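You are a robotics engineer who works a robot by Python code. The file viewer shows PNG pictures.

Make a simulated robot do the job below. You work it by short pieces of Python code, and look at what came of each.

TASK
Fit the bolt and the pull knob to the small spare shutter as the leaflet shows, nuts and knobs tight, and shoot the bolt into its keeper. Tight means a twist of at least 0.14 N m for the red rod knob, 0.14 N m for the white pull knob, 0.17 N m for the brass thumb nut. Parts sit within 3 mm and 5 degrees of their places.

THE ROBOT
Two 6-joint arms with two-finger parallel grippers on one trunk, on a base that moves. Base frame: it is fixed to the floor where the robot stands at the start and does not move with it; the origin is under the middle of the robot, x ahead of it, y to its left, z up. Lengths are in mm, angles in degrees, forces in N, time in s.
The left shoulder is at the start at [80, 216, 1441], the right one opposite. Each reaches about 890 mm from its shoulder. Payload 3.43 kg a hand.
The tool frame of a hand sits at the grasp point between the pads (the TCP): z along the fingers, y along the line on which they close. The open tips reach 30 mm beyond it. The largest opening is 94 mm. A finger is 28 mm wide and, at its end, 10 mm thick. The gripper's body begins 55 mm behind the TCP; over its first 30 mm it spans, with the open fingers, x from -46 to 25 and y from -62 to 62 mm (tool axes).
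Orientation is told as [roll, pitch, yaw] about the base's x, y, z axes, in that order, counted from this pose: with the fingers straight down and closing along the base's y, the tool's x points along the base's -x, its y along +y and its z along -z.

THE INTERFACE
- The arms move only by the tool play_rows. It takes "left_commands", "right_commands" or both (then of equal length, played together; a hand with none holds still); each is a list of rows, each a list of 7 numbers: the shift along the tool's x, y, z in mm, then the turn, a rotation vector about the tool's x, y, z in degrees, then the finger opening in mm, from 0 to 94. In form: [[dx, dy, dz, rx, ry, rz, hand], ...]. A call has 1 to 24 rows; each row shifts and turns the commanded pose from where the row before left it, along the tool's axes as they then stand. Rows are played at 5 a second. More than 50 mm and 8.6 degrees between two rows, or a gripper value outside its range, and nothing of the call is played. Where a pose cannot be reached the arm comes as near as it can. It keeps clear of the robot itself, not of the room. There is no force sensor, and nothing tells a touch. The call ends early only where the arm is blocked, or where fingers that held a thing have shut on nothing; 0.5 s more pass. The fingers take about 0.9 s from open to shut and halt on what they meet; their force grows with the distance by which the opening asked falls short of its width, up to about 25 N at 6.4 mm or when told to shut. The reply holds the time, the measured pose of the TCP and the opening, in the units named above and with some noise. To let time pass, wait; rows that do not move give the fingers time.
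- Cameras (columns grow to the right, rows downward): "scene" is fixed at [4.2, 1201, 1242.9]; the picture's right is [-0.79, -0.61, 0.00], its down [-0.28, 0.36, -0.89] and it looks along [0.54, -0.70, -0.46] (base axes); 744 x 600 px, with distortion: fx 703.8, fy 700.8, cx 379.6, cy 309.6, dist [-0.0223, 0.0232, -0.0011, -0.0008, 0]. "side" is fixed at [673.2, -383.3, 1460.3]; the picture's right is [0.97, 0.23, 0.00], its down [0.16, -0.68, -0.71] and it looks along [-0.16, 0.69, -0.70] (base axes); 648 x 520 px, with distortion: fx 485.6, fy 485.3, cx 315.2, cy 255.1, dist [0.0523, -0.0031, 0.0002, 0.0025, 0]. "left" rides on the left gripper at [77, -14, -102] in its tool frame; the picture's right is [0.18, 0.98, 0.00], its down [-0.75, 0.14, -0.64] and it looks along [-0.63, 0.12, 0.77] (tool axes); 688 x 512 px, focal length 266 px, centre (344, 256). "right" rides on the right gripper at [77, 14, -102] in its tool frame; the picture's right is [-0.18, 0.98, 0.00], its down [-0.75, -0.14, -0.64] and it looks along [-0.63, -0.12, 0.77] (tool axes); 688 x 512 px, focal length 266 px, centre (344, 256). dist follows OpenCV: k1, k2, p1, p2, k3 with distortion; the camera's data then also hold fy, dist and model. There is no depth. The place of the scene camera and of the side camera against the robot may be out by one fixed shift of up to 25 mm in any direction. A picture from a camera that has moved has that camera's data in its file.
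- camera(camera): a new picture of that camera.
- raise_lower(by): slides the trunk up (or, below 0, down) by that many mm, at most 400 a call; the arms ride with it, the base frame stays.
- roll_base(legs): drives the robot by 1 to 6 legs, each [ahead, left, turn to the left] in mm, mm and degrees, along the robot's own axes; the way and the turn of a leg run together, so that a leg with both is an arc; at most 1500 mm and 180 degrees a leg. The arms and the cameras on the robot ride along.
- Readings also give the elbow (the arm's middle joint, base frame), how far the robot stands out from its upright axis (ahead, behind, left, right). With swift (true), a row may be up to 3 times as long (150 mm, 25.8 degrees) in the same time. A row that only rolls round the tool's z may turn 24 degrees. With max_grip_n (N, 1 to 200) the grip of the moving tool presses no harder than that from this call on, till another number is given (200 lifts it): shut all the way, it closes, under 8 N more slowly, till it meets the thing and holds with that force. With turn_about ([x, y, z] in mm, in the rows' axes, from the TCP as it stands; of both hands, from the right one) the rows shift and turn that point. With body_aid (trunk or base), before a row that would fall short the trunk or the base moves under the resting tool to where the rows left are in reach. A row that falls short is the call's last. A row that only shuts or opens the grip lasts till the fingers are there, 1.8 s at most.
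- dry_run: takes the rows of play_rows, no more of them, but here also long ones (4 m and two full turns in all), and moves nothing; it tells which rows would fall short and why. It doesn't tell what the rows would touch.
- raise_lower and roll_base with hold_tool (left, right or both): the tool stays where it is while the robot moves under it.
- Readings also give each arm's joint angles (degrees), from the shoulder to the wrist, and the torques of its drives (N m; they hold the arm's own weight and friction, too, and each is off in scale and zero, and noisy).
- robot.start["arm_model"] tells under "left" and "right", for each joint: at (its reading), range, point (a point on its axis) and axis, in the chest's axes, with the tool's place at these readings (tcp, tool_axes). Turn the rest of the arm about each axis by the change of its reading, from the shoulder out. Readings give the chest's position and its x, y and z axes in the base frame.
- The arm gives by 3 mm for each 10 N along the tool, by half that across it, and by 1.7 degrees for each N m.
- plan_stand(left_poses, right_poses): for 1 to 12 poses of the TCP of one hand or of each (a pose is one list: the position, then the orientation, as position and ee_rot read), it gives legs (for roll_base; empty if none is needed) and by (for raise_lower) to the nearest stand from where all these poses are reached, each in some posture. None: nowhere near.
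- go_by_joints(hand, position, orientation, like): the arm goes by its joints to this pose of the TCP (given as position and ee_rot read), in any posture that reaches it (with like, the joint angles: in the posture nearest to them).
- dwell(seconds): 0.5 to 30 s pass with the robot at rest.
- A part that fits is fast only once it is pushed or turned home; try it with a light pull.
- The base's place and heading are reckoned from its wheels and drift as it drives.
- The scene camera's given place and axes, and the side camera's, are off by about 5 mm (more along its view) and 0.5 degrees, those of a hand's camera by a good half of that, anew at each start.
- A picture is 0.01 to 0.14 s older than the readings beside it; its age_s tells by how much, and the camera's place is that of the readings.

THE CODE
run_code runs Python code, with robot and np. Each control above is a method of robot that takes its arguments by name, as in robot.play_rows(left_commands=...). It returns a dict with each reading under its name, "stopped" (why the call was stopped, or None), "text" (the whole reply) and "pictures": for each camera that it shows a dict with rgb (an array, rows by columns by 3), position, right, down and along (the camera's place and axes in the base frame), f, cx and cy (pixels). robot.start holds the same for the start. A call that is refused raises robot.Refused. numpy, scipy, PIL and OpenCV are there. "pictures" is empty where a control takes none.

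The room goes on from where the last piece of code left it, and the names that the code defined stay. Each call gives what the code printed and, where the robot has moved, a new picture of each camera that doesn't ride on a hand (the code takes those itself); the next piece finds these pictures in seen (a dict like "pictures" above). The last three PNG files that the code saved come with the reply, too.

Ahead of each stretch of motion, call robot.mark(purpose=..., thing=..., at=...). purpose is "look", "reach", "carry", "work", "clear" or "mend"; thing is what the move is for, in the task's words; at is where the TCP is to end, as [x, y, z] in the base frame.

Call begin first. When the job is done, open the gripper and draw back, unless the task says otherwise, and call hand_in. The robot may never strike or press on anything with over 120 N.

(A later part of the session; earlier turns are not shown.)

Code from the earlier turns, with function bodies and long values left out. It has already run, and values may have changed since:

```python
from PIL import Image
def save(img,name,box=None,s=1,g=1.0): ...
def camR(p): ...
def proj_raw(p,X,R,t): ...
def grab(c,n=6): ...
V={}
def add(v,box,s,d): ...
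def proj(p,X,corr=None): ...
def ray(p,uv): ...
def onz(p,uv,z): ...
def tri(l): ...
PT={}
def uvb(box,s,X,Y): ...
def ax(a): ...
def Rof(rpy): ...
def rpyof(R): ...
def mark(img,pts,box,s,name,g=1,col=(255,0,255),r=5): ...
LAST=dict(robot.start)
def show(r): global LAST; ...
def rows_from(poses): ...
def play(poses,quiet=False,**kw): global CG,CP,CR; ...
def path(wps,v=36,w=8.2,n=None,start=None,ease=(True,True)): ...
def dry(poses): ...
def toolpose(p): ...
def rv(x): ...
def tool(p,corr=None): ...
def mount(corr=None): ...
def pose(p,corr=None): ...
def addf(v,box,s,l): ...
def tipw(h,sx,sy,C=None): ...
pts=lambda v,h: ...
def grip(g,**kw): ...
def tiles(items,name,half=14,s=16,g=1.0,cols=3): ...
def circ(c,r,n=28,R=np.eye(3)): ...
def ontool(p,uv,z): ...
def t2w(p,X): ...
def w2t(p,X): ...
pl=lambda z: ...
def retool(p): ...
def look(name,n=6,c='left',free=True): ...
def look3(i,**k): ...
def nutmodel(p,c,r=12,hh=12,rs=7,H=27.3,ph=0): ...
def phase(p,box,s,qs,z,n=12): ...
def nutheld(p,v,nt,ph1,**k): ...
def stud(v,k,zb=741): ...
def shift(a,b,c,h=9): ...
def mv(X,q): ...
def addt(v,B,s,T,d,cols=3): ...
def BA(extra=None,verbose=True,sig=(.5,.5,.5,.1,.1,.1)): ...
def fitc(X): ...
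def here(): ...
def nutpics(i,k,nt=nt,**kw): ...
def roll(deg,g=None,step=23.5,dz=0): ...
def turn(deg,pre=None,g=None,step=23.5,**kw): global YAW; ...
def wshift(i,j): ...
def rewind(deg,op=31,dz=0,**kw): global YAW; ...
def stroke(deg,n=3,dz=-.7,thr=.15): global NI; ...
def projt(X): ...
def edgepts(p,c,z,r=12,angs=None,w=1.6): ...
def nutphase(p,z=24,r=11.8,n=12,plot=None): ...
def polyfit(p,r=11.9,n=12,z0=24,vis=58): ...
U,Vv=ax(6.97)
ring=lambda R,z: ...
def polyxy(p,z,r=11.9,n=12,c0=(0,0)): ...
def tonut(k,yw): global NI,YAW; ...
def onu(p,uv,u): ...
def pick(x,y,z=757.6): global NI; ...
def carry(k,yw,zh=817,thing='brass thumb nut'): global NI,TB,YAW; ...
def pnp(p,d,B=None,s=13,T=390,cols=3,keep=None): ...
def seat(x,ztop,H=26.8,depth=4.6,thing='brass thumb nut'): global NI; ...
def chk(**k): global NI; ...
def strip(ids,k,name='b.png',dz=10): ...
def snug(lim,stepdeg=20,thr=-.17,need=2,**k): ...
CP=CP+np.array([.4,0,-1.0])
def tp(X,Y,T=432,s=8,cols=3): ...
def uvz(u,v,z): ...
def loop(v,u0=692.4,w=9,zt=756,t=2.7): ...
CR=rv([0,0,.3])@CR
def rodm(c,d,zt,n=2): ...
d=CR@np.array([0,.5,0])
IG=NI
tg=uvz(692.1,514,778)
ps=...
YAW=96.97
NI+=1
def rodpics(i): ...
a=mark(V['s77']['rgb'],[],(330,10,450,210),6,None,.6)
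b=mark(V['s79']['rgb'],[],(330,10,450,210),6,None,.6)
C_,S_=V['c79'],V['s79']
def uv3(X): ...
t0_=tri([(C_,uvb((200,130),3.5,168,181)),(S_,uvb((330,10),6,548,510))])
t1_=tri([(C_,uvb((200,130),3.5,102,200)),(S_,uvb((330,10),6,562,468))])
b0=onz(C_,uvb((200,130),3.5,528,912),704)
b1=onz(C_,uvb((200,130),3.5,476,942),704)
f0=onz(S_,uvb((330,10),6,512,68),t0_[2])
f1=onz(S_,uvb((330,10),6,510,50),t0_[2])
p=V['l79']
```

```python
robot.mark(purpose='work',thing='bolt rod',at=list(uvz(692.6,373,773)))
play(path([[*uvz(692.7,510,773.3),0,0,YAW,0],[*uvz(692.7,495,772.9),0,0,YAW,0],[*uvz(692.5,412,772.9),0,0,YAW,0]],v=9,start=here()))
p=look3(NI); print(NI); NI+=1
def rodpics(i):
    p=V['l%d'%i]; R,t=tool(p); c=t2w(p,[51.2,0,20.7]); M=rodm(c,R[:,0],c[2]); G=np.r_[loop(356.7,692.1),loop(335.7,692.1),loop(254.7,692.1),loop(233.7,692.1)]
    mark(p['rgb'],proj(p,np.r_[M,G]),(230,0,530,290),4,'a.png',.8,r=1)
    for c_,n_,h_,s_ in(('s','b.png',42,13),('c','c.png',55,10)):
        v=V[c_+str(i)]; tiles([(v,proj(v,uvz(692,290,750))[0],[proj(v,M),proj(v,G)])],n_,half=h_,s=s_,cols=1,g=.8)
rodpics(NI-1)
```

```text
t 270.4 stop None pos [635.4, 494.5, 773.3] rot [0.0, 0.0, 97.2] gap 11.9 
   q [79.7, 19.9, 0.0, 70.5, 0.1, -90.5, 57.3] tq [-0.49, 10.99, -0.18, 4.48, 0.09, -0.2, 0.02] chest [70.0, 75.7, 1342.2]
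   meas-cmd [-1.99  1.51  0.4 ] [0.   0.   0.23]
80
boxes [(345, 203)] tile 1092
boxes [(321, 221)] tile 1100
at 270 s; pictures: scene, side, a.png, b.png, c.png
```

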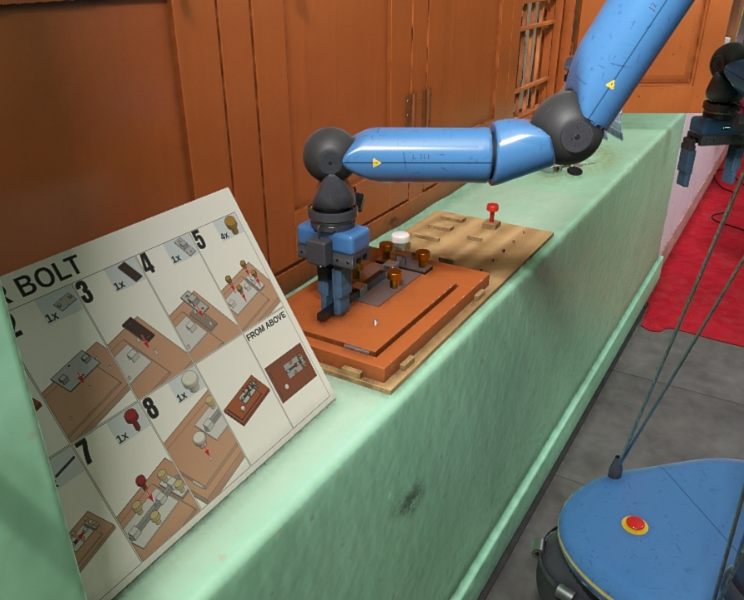

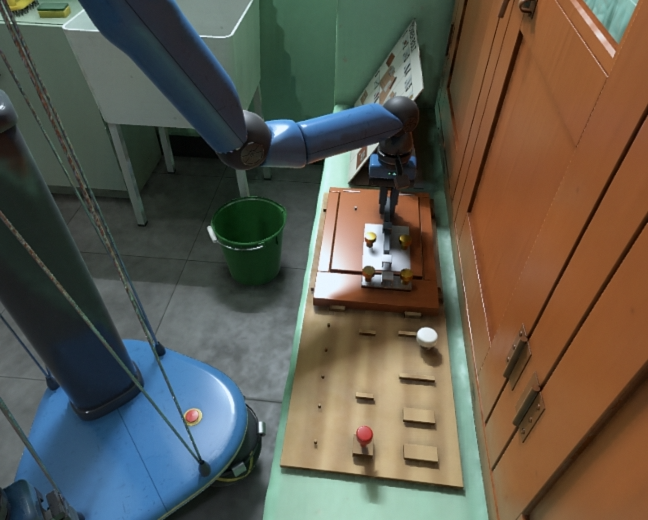

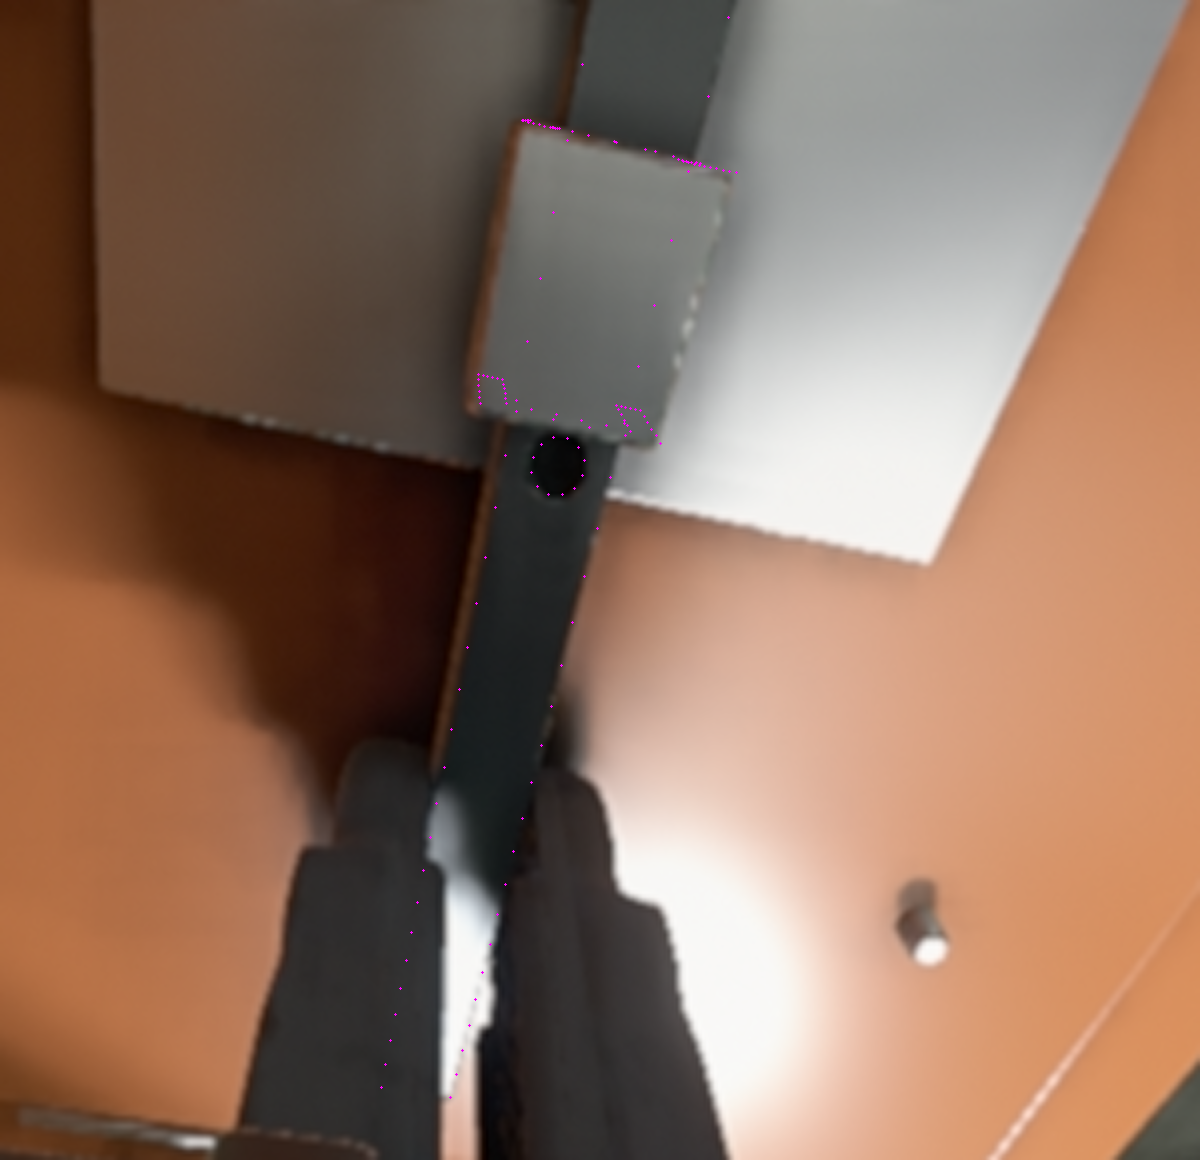

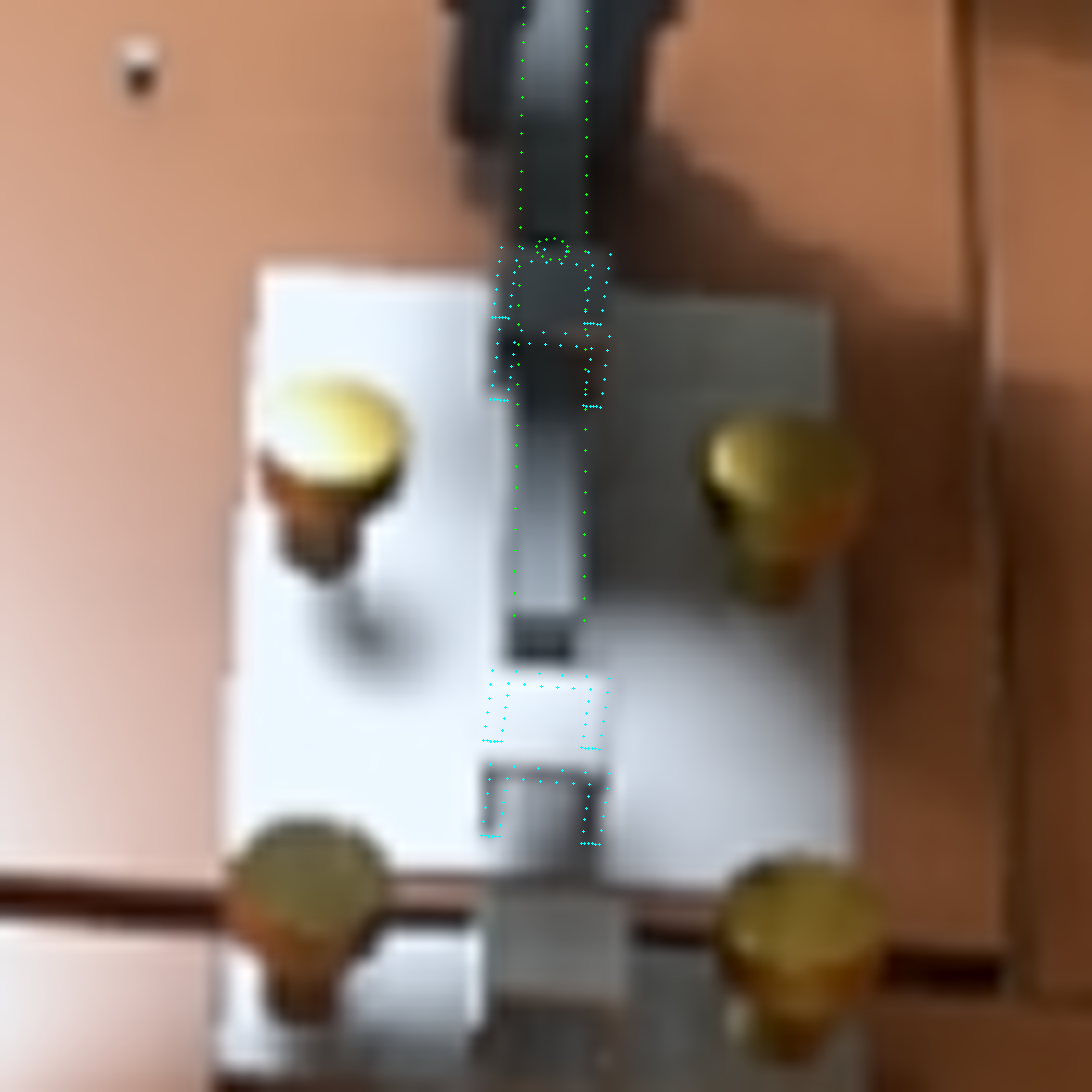

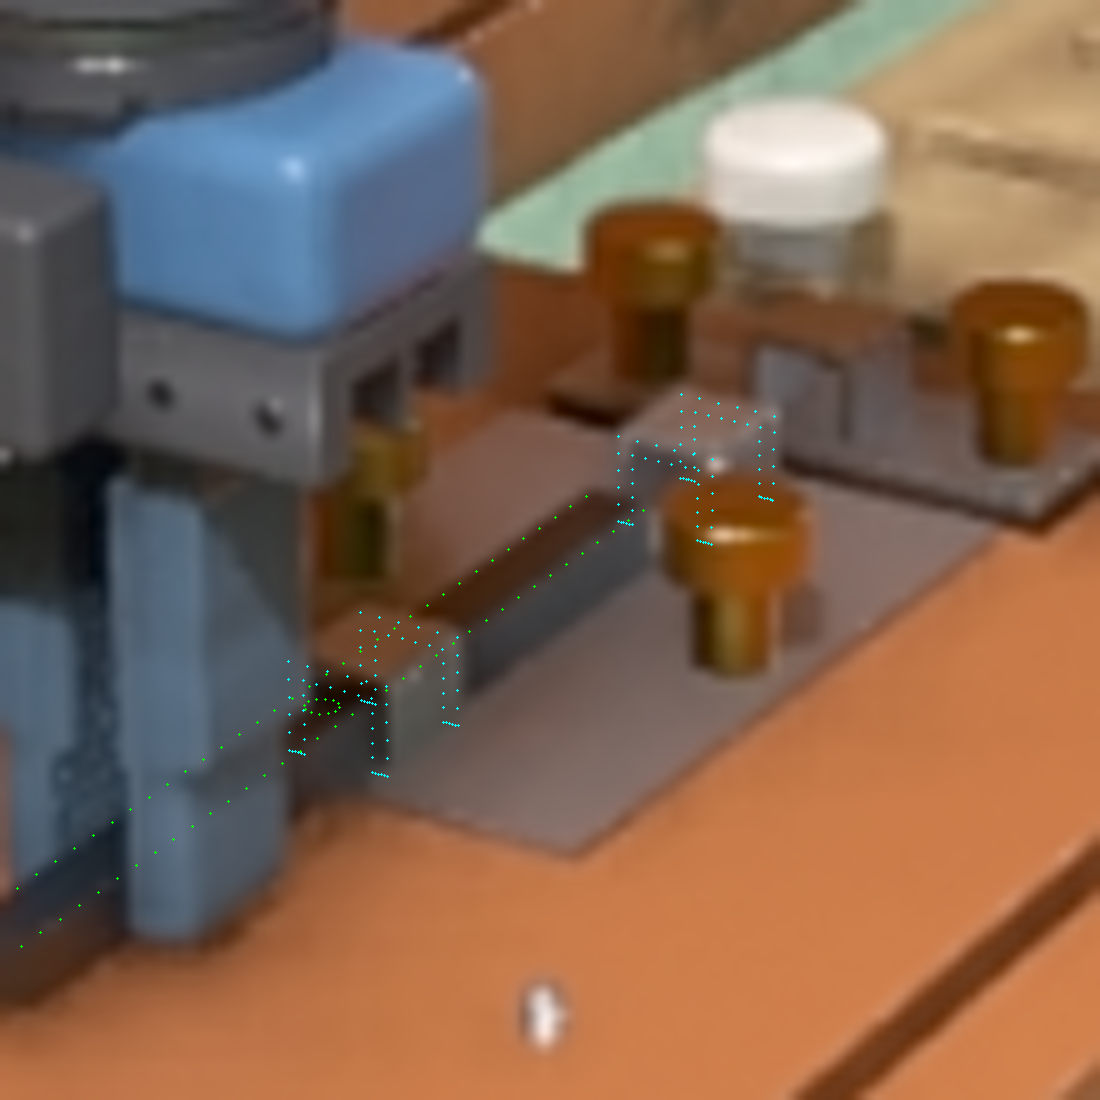

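```python
play(path([[*uvz(692.6,372.3,772.6),0,0,YAW,0]],v=8,start=here()))
p=look3(NI); print(NI); NI+=1; rodpics(NI-1)
print(uv3(t2w(p,[51.2,0,20.7])))
def redm(p,c,r=12,hh=13,rs=4,H=37): c=np.array(c); return [proj(p,circ(c,r-2,24)),proj(p,np.r_[circ(c-[0,0,2],r,36),circ(c-[0,0,hh-2],r,36)]),proj(p,circ(c-[0,0,H],rs,16))]
a=[(V[v],proj(V[v],PT['red']-[0,0,15])[0],redm(V[v],PT['red'])) for v in('l65','l2','left0')]
tiles(a,'c.png',half=36,s=7,g=.8)
a=[(V[v],proj(V[v],PT['red']-[0,0,20])[0],redm(V[v],PT['red'])) for v in('c80','s80')]
tiles(a,'a.png',half=20,s=14,g=.8,cols=2);
```

```text
t 272.0 stop None pos [641.9, 454.1, 772.8] rot [0.1, -0.1, 97.2] gap 11.9 
   q [75.3, 16.3, 0.0, 75.9, -0.1, -92.2, 61.7] tq [-0.31, 10.31, -0.18, 4.43, 0.15, -0.22, -0.01] chest [69.9, 75.8, 1342.2]
   meas-cmd [-0.4  0.5  0.2] [0.09 0.11 0.23]
81
boxes [(345, 203)] tile 1092
boxes [(321, 221)] tile 1100
[692.54 321.27 751.87]
boxes [(182, 227), (195, 122), (-14, 144)] tile 504
boxes [(472, 194), (343, 419)] tile 560
at 272 s; pictures: scene, side, b.png, c.png, a.png
```

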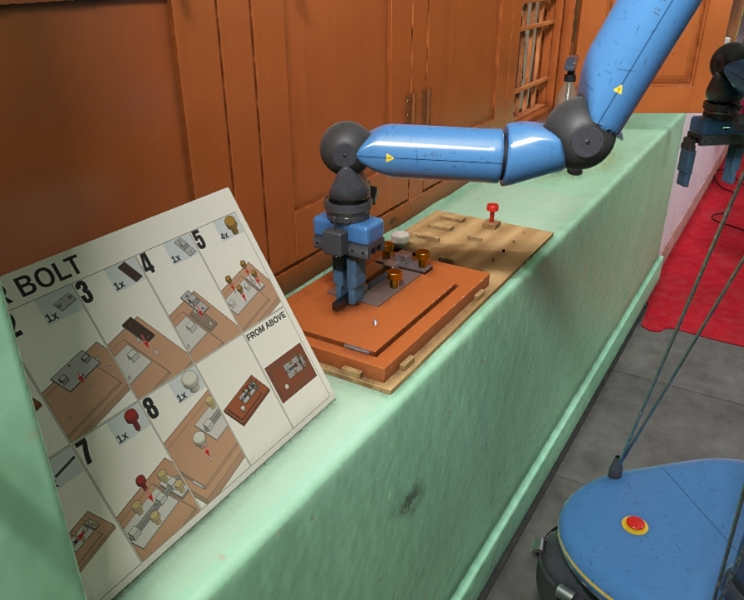

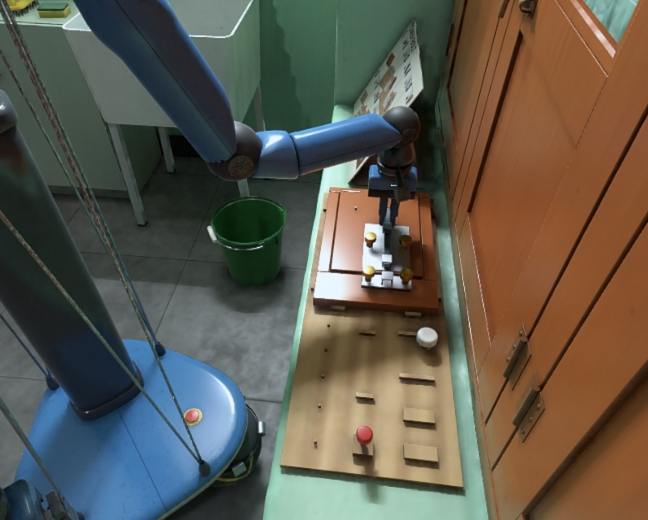

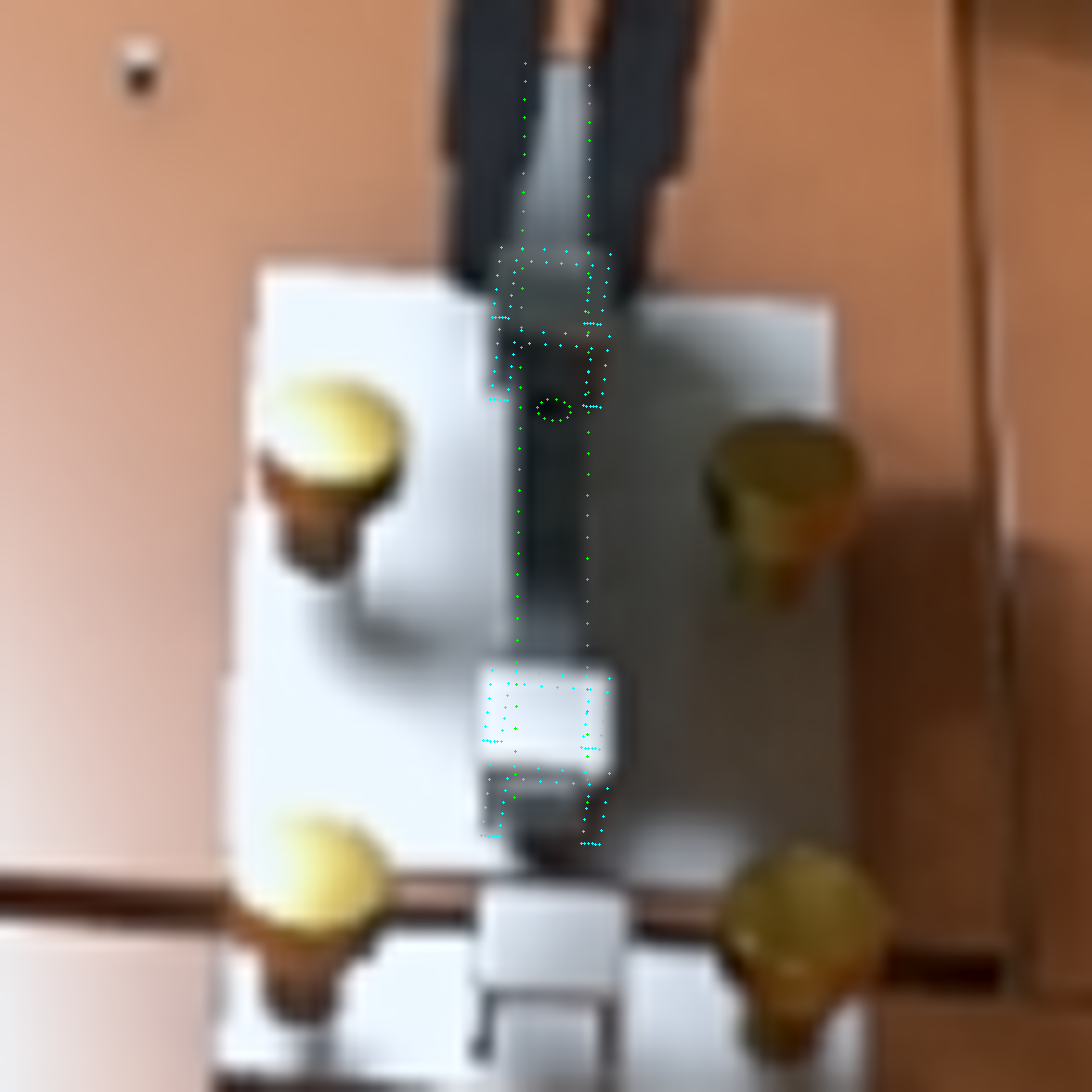

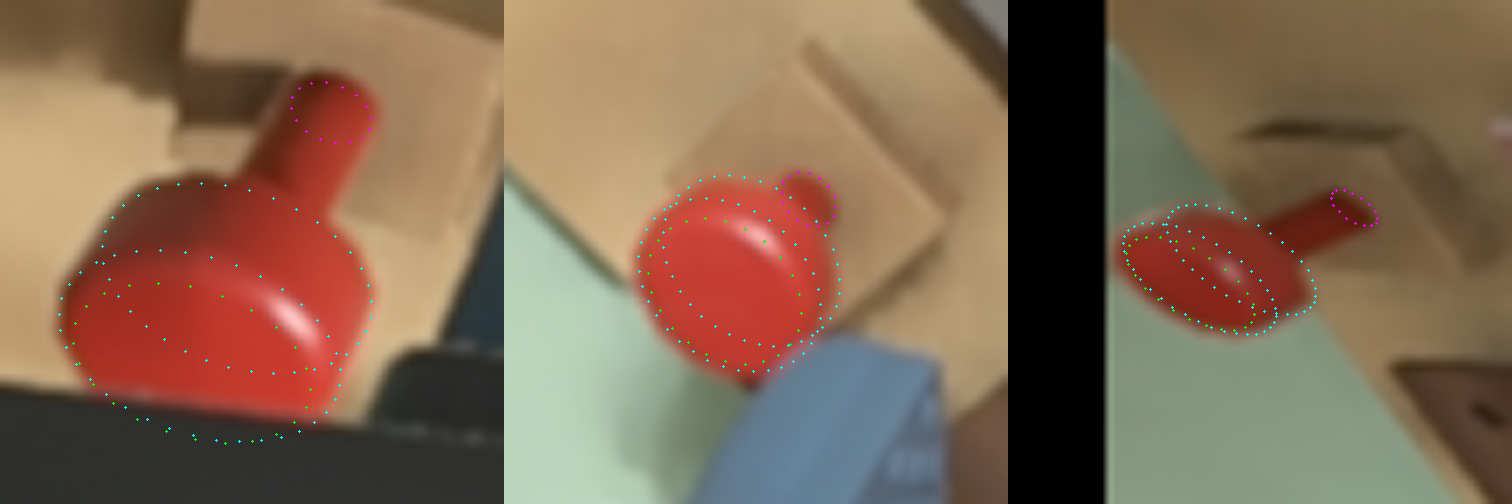

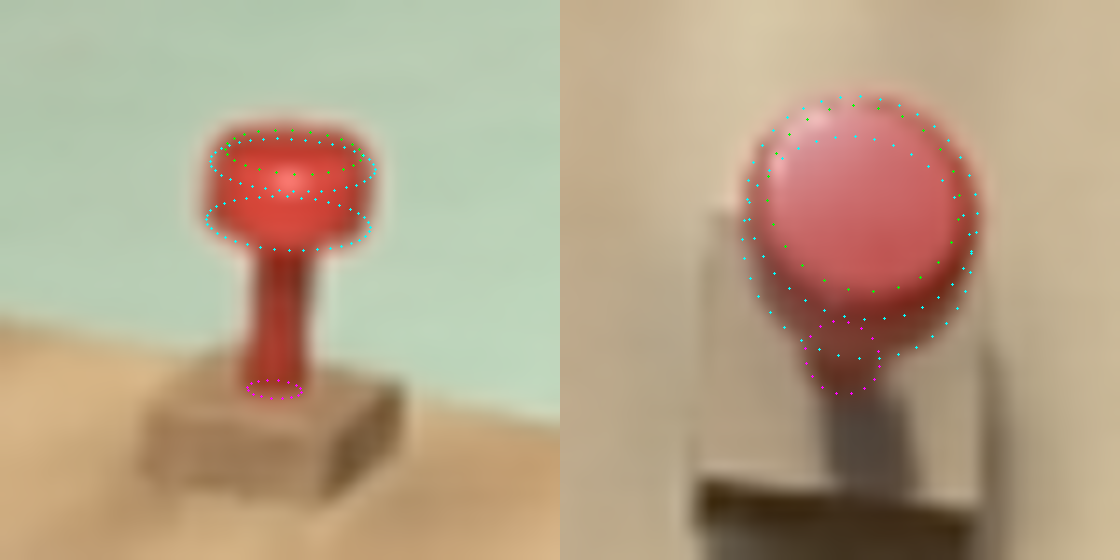

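```python
robot.mark(purpose='clear',thing='bolt rod',at=[CP[0],CP[1],810])
grip(21); p=look3(NI); IR=NI; NI+=1; a=CP.copy(); n_=PT['red']; yw=112.
robot.mark(purpose='reach',thing='red rod knob',at=[n_[0],n_[1],775])
play(path([[a[0],a[1]+.5,800,0,0,YAW,24],[a[0]+2,a[1]-35,824,0,0,99,32],[n_[0]-2,n_[1]+35,822,0,0,yw-2,38],[n_[0],n_[1],797,0,0,yw,38]],v=38,start=here())); YAW=yw
p=look3(NI); print(NI); NI+=1; print(w2t(p,n_))
tiles([(p,(346,203),redm(p,n_,rs=4.5,H=38))],'a.png',half=40,s=10,cols=1,g=.8)
H0=uvz(692.3,321.3,751.8)
TB=tiles([(V[v],proj(V[v],H0)[0],[proj(V[v],circ(H0,3.2,16))]) for v in('l81','l%d'%IR,'s%d'%(NI-1),'c%d'%(NI-1))],'b.png',half=15,s=14,cols=2,g=.55)
```

```text
t 272.9 stop None pos [641.2, 453.4, 772.3] rot [0.1, -0.1, 97.1] gap 21.0 
   q [75.3, 16.3, 0.0, 75.8, -0.1, -92.1, 61.7] tq [0.31, 10.81, -0.1, 4.75, 0.01, 0.0, -0.02] chest [69.9, 75.7, 1342.2]
   meas-cmd [-1.1 -0.2 -0.3] [0.09 0.11 0.13]
t 277.0 stop None pos [673.6, -44.9, 797.4] rot [0.0, -0.3, 112.3] gap 39.1 
   q [9.7, 18.0, 0.0, 77.7, -0.2, -95.9, 142.5] tq [0.2, 11.76, -0.31, 4.48, 0.08, 0.14, -0.01] chest [70.0, 75.5, 1342.2]
   meas-cmd [ 2.49 -0.36  0.4 ] [0.28 0.11 0.3 ]
83
[-0.55  0.91 39.81]
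boxes [(306, 163)] tile 800
boxes [(355, 101), (354, 102), (372, 219), (351, 267)] tile 420
at 277 s; pictures: scene, side, a.png, b.png
```

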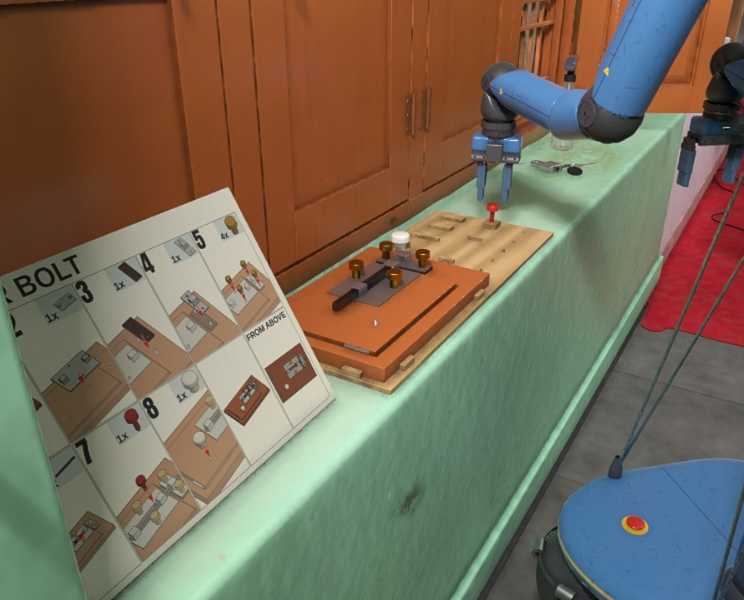

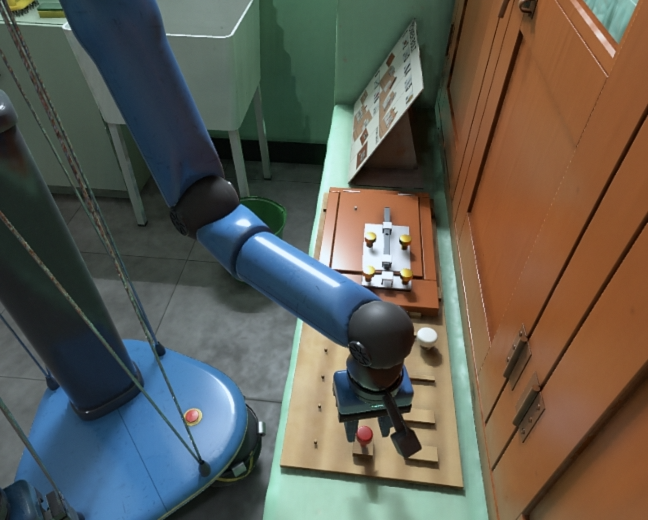

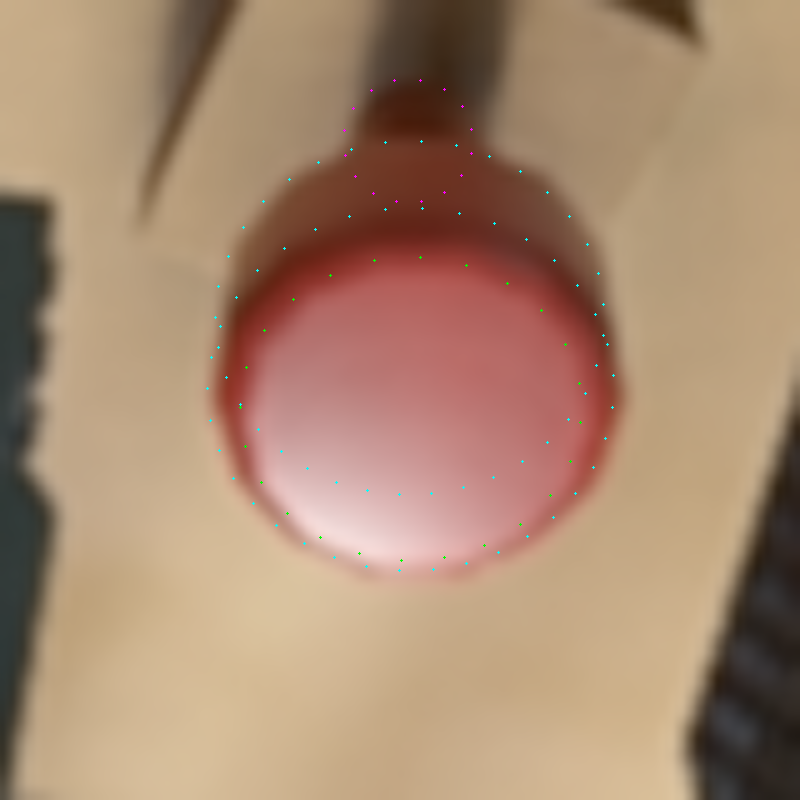

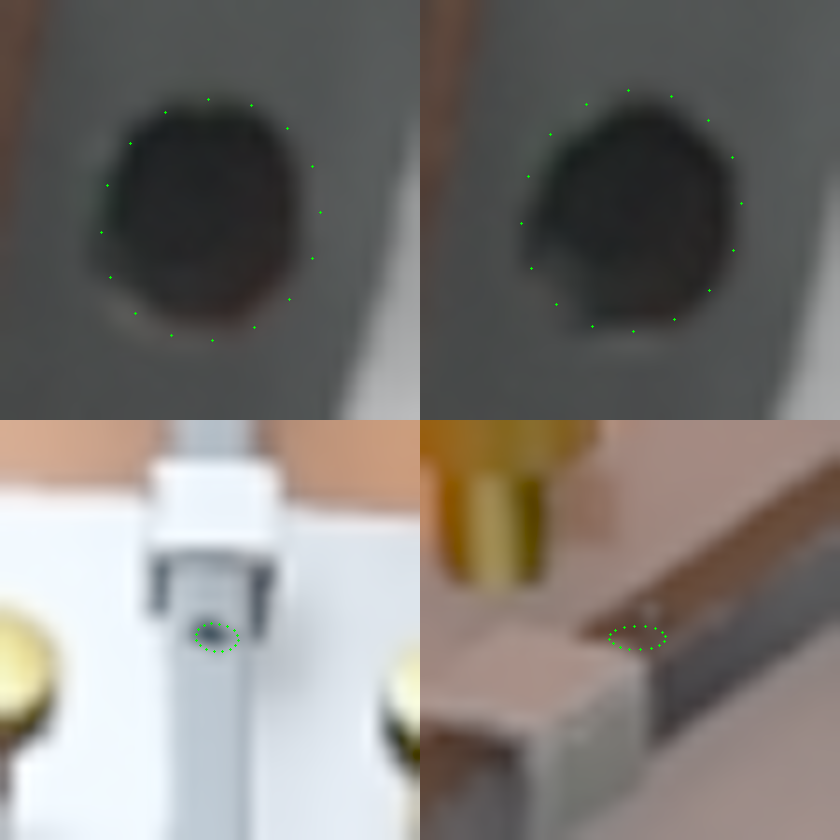

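```python
d=CR@np.array([-.8,1.3,0]); ps=path([[CP[0]+d[0],CP[1]+d[1],774.7,0,0,YAW,32]],v=7,start=here()); play(ps+[(ps[-1][0],ps[-1][1],0)])
p=look3(NI); NI+=1
assert 22<LAST['left_finger_gap']<26
PT['H']=uvz(692.4,321.4,751.8); s_=PT['H']; a=CP.copy(); yw=192.
robot.mark(purpose='carry',thing='red rod knob',at=[s_[0],s_[1],812])
ps=path([[a[0],a[1],797,0,0,YAW,0],[a[0]-1,a[1]+35,836,0,0,YAW+10,0],[s_[0]+1,s_[1]-25,848,0,0,yw-6,0],[s_[0],s_[1],831,0,0,yw,0]],v=34,start=here()); dry(ps); play(ps); YAW=yw
p=look3(NI); print(NI); NI+=1
def redpics(i,kt=np.array([0,0,17.5]),L=46):
    p=V['l%d'%i]; c=t2w(p,kt); R,t=tool(p)
    def m(v): return [np.r_[proj(v,t2w(p,circ(kt+[0,0,2],12,30))),proj(v,t2w(p,circ(kt+[0,0,12],12,30)))],proj(v,t2w(p,circ(kt+[0,0,38],4.5,14))),proj(v,t2w(p,circ(kt+[0,0,L],2.8,12))),proj(v,circ(PT['H'],3.1,16))]
    B=tiles([(p,(346,203),m(p))],'a.png',half=45,s=11,cols=1,g=.6)
    tiles([(V[v],proj(V[v],c-[0,0,33])[0],m(V[v])) for v in('s%d'%i,'c%d'%i)],'b.png',half=24,s=14,cols=2,g=.7); return B
redpics(NI-1); save(p['rgb'],'c.png',s=2)
```

```text
t 278.9 stop None pos [669.1, -44.0, 772.8] rot [-0.1, 0.3, 112.3] gap 23.3 
   q [9.6, 17.5, 0.0, 74.2, 0.0, -91.4, 142.6] tq [0.34, 11.42, -0.14, 4.79, 0.02, 0.02, 0.0] chest [70.0, 75.7, 1342.2]
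   meas-cmd [-0.51  0.29 -1.9 ] [-0.24 -0.21  0.3 ]
18 every row is in reach
t 282.9 stop None pos [648.0, 404.2, 831.9] rot [0.2, -0.2, -167.7] gap 23.0 
   q [69.5, 13.1, 0.0, 90.7, 0.2, -104.1, 162.7] tq [0.51, 10.47, -0.2, 4.57, 0.0, -0.01, 0.03] chest [70.2, 75.8, 1342.2]
   meas-cmd [-0.28  1.15  0.9 ] [-0.24  0.15  0.3 ]
85
boxes [(301, 158)] tile 990
boxes [(364, 200), (342, 242)] tile 672
at 283 s; pictures: scene, side, a.png, b.png, c.png
```

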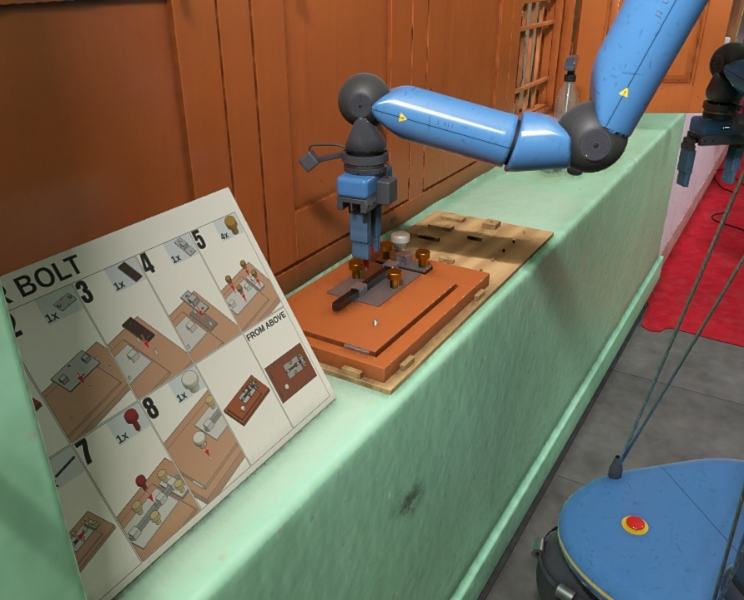

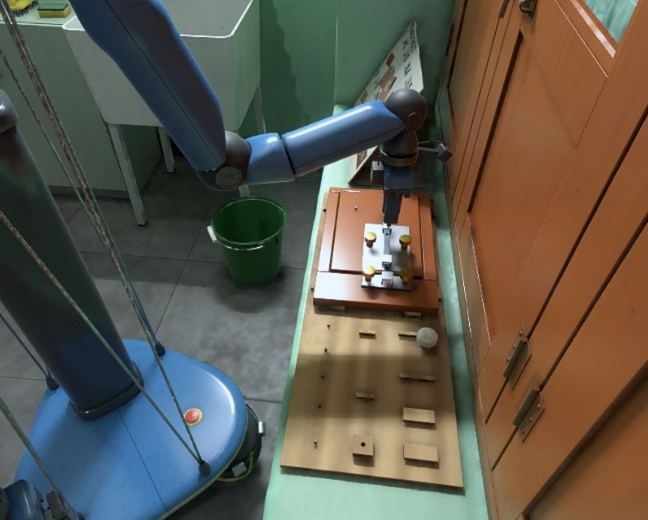

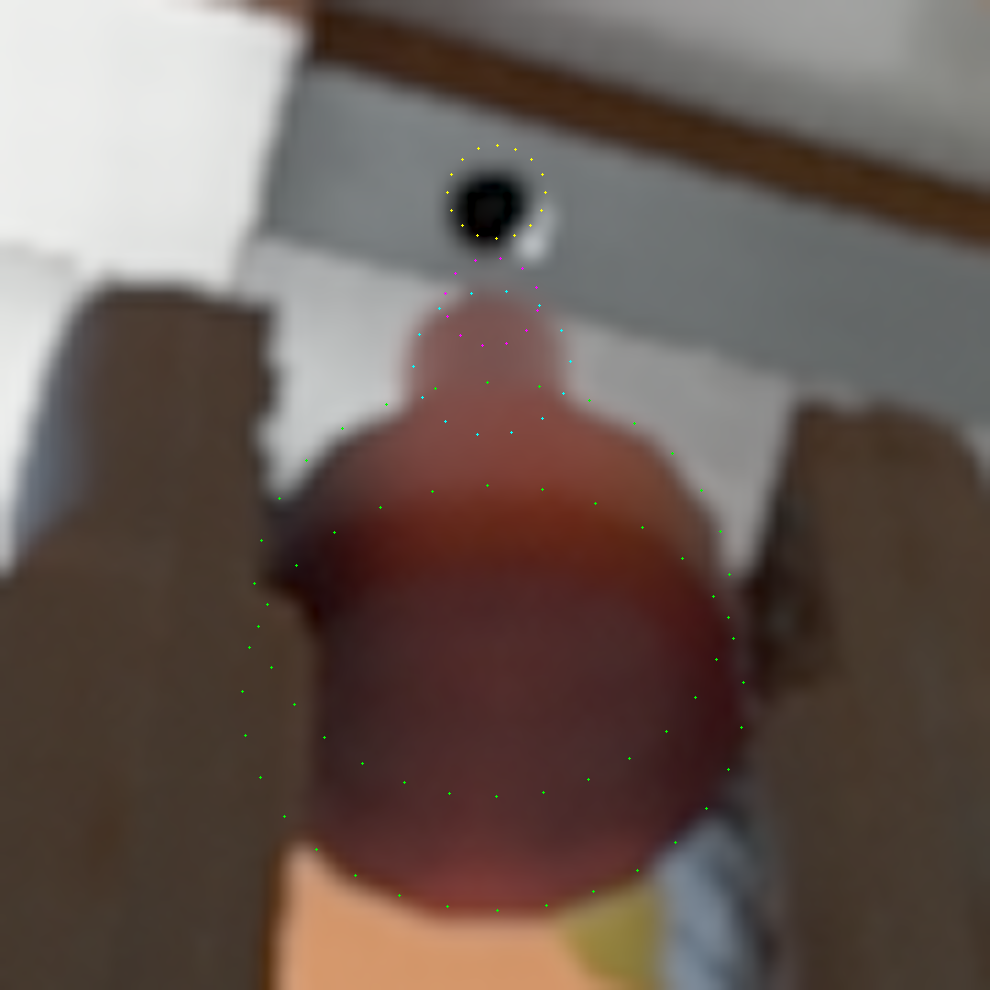

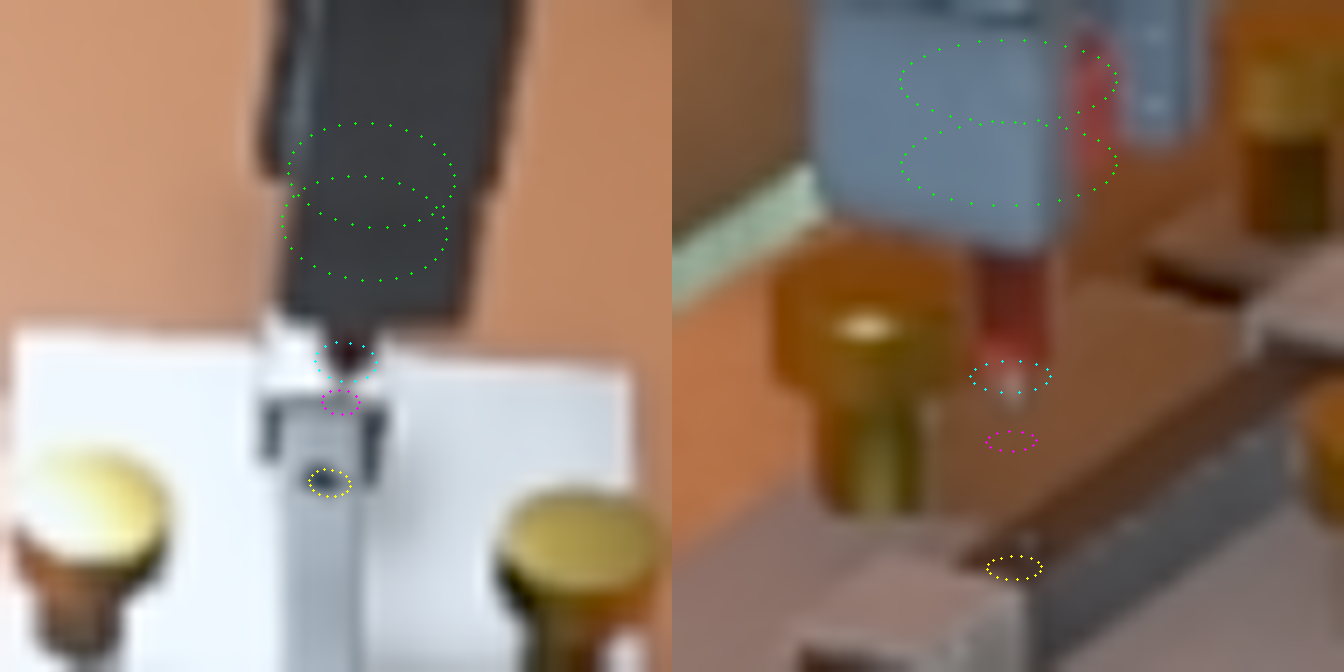

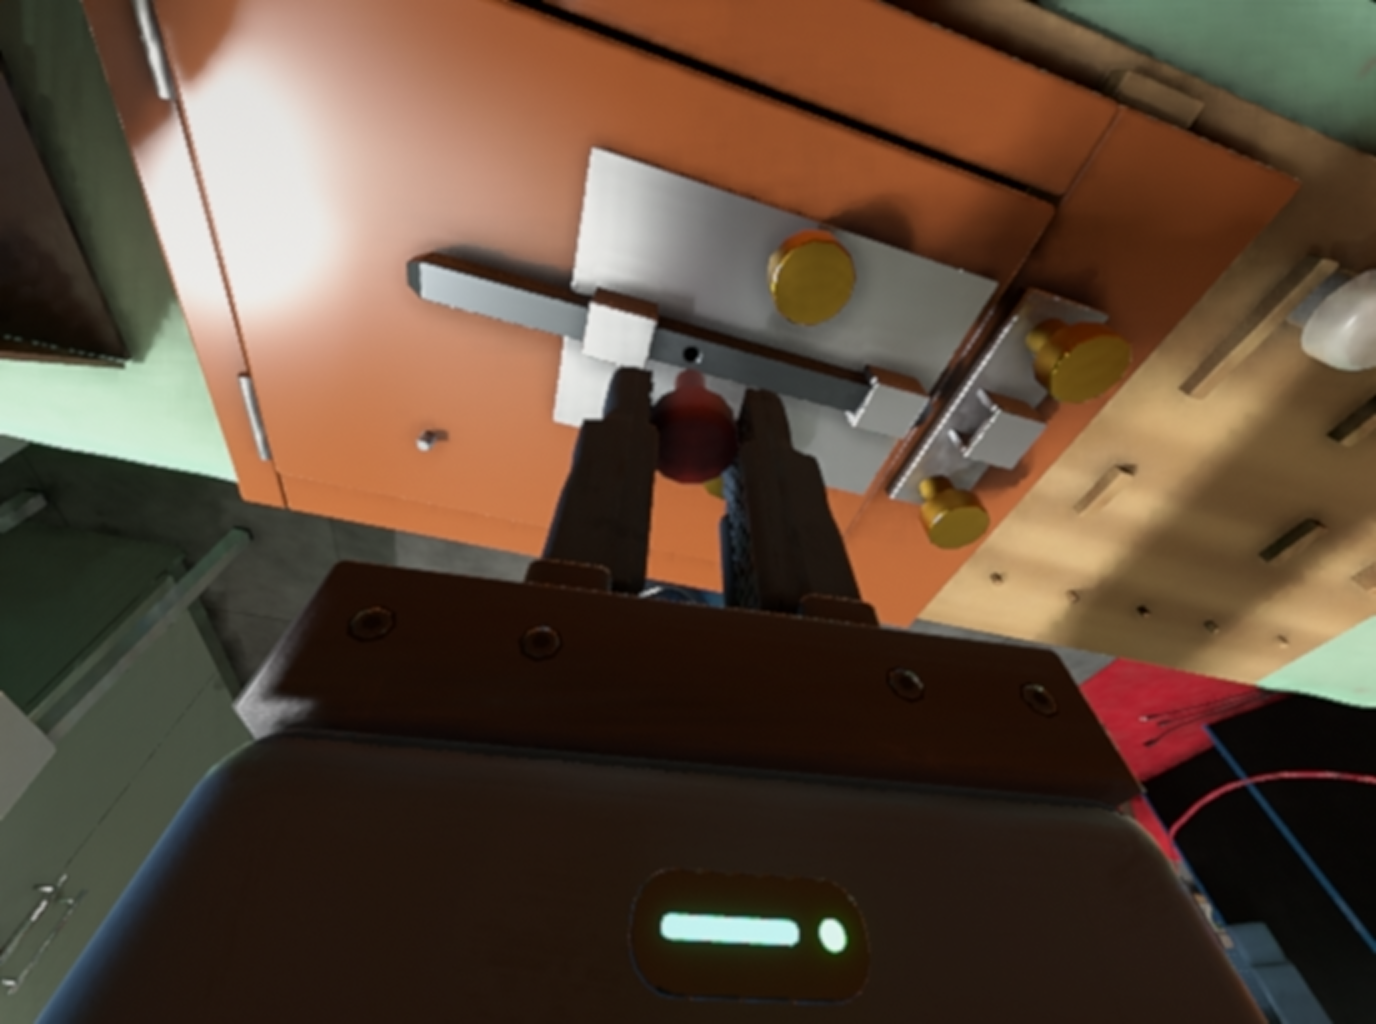

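```python
p=V['l85']; kt=np.array([0,0,17.5]); out=[]
for c_ in 'cs':
    v=V[c_+'85']; d_=dict(v); d_['rgb']=np.clip(128+3*(v['rgb']-V[c_+'83']['rgb']),0,255)
    m=[proj(v,t2w(p,np.array([[0,0,17.5+L] for L in (36,38,40,42,44,46)])))]
    c=proj(v,t2w(p,kt+[0,0,40]))[0]; e_=dict(v); x,y=c.astype(int); pa=v['rgb'][y-6:y+8,x-7:x+7]; e_['rgb']=np.clip((v['rgb']-pa.min())/(pa.max()-pa.min())*255,0,255)
    out+=[(d_,c,m),(e_,c,m)]
e_=dict(p); e_['rgb']=np.clip((p['rgb']-30)*3,0,255); out.append((e_,(346,183),[proj(p,t2w(p,circ(kt+[0,0,42],2.6,12)))]))
tiles(out,'a.png',half=13,s=17)
hz=w2t(p,PT['H'])[2]; print(hz,w2t(p,PT['H']),ontool(p,uvb((301,158),11,496,212),hz))
```

```text
boxes [(353, 257), (353, 257), (375, 213), (375, 213), (333, 170)] tile 442
79.47333664419344 [-0.06  0.37 79.47] [-1.35  0.61 79.47]
at 283 s; pictures: a.png
```

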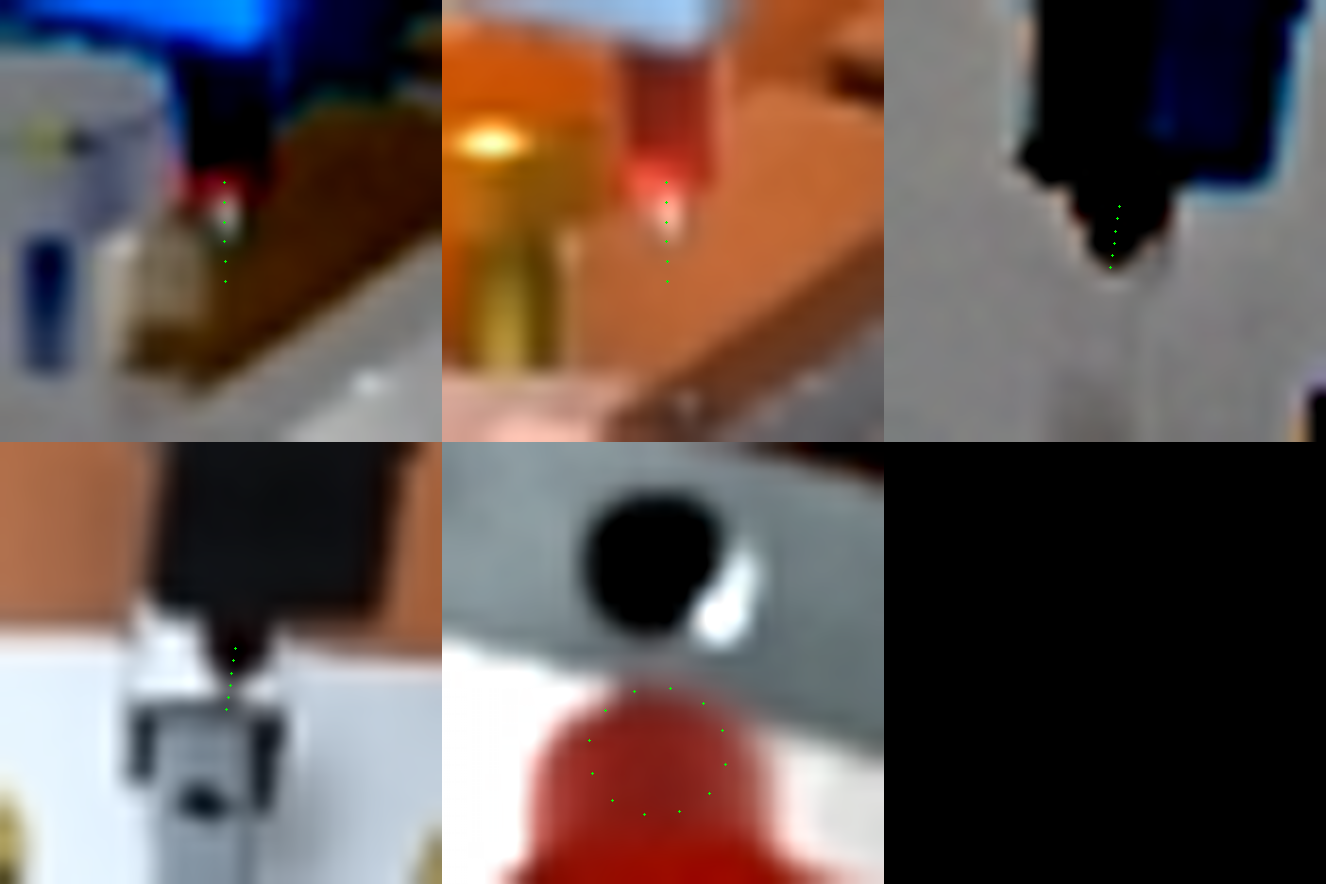

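```python
seat(np.array([-.8,.55,79.2]),17.5,H=42.5,depth=2.5,thing='red rod knob'); redpics(NI-1,L=42.5); print(NI-1)
```

```text
t 284.3 stop None pos [646.5, 403.0, 811.5] rot [0.0, -0.2, -167.7] gap 23.0 
   q [69.4, 12.6, 0.0, 87.7, -0.2, -100.3, 162.8] tq [-0.31, 9.03, -0.2, 4.21, 0.02, 0.28, 0.04] chest [69.5, 74.6, 1342.5]
   meas-cmd [-1.11  0.66  2.2 ] [-0.04  0.2   0.3 ]
CP [647.61 402.34 809.3 ]
boxes [(301, 158)] tile 990
boxes [(363, 207), (343, 253)] tile 672
86
at 284 s; pictures: scene, side, a.png, b.png
```

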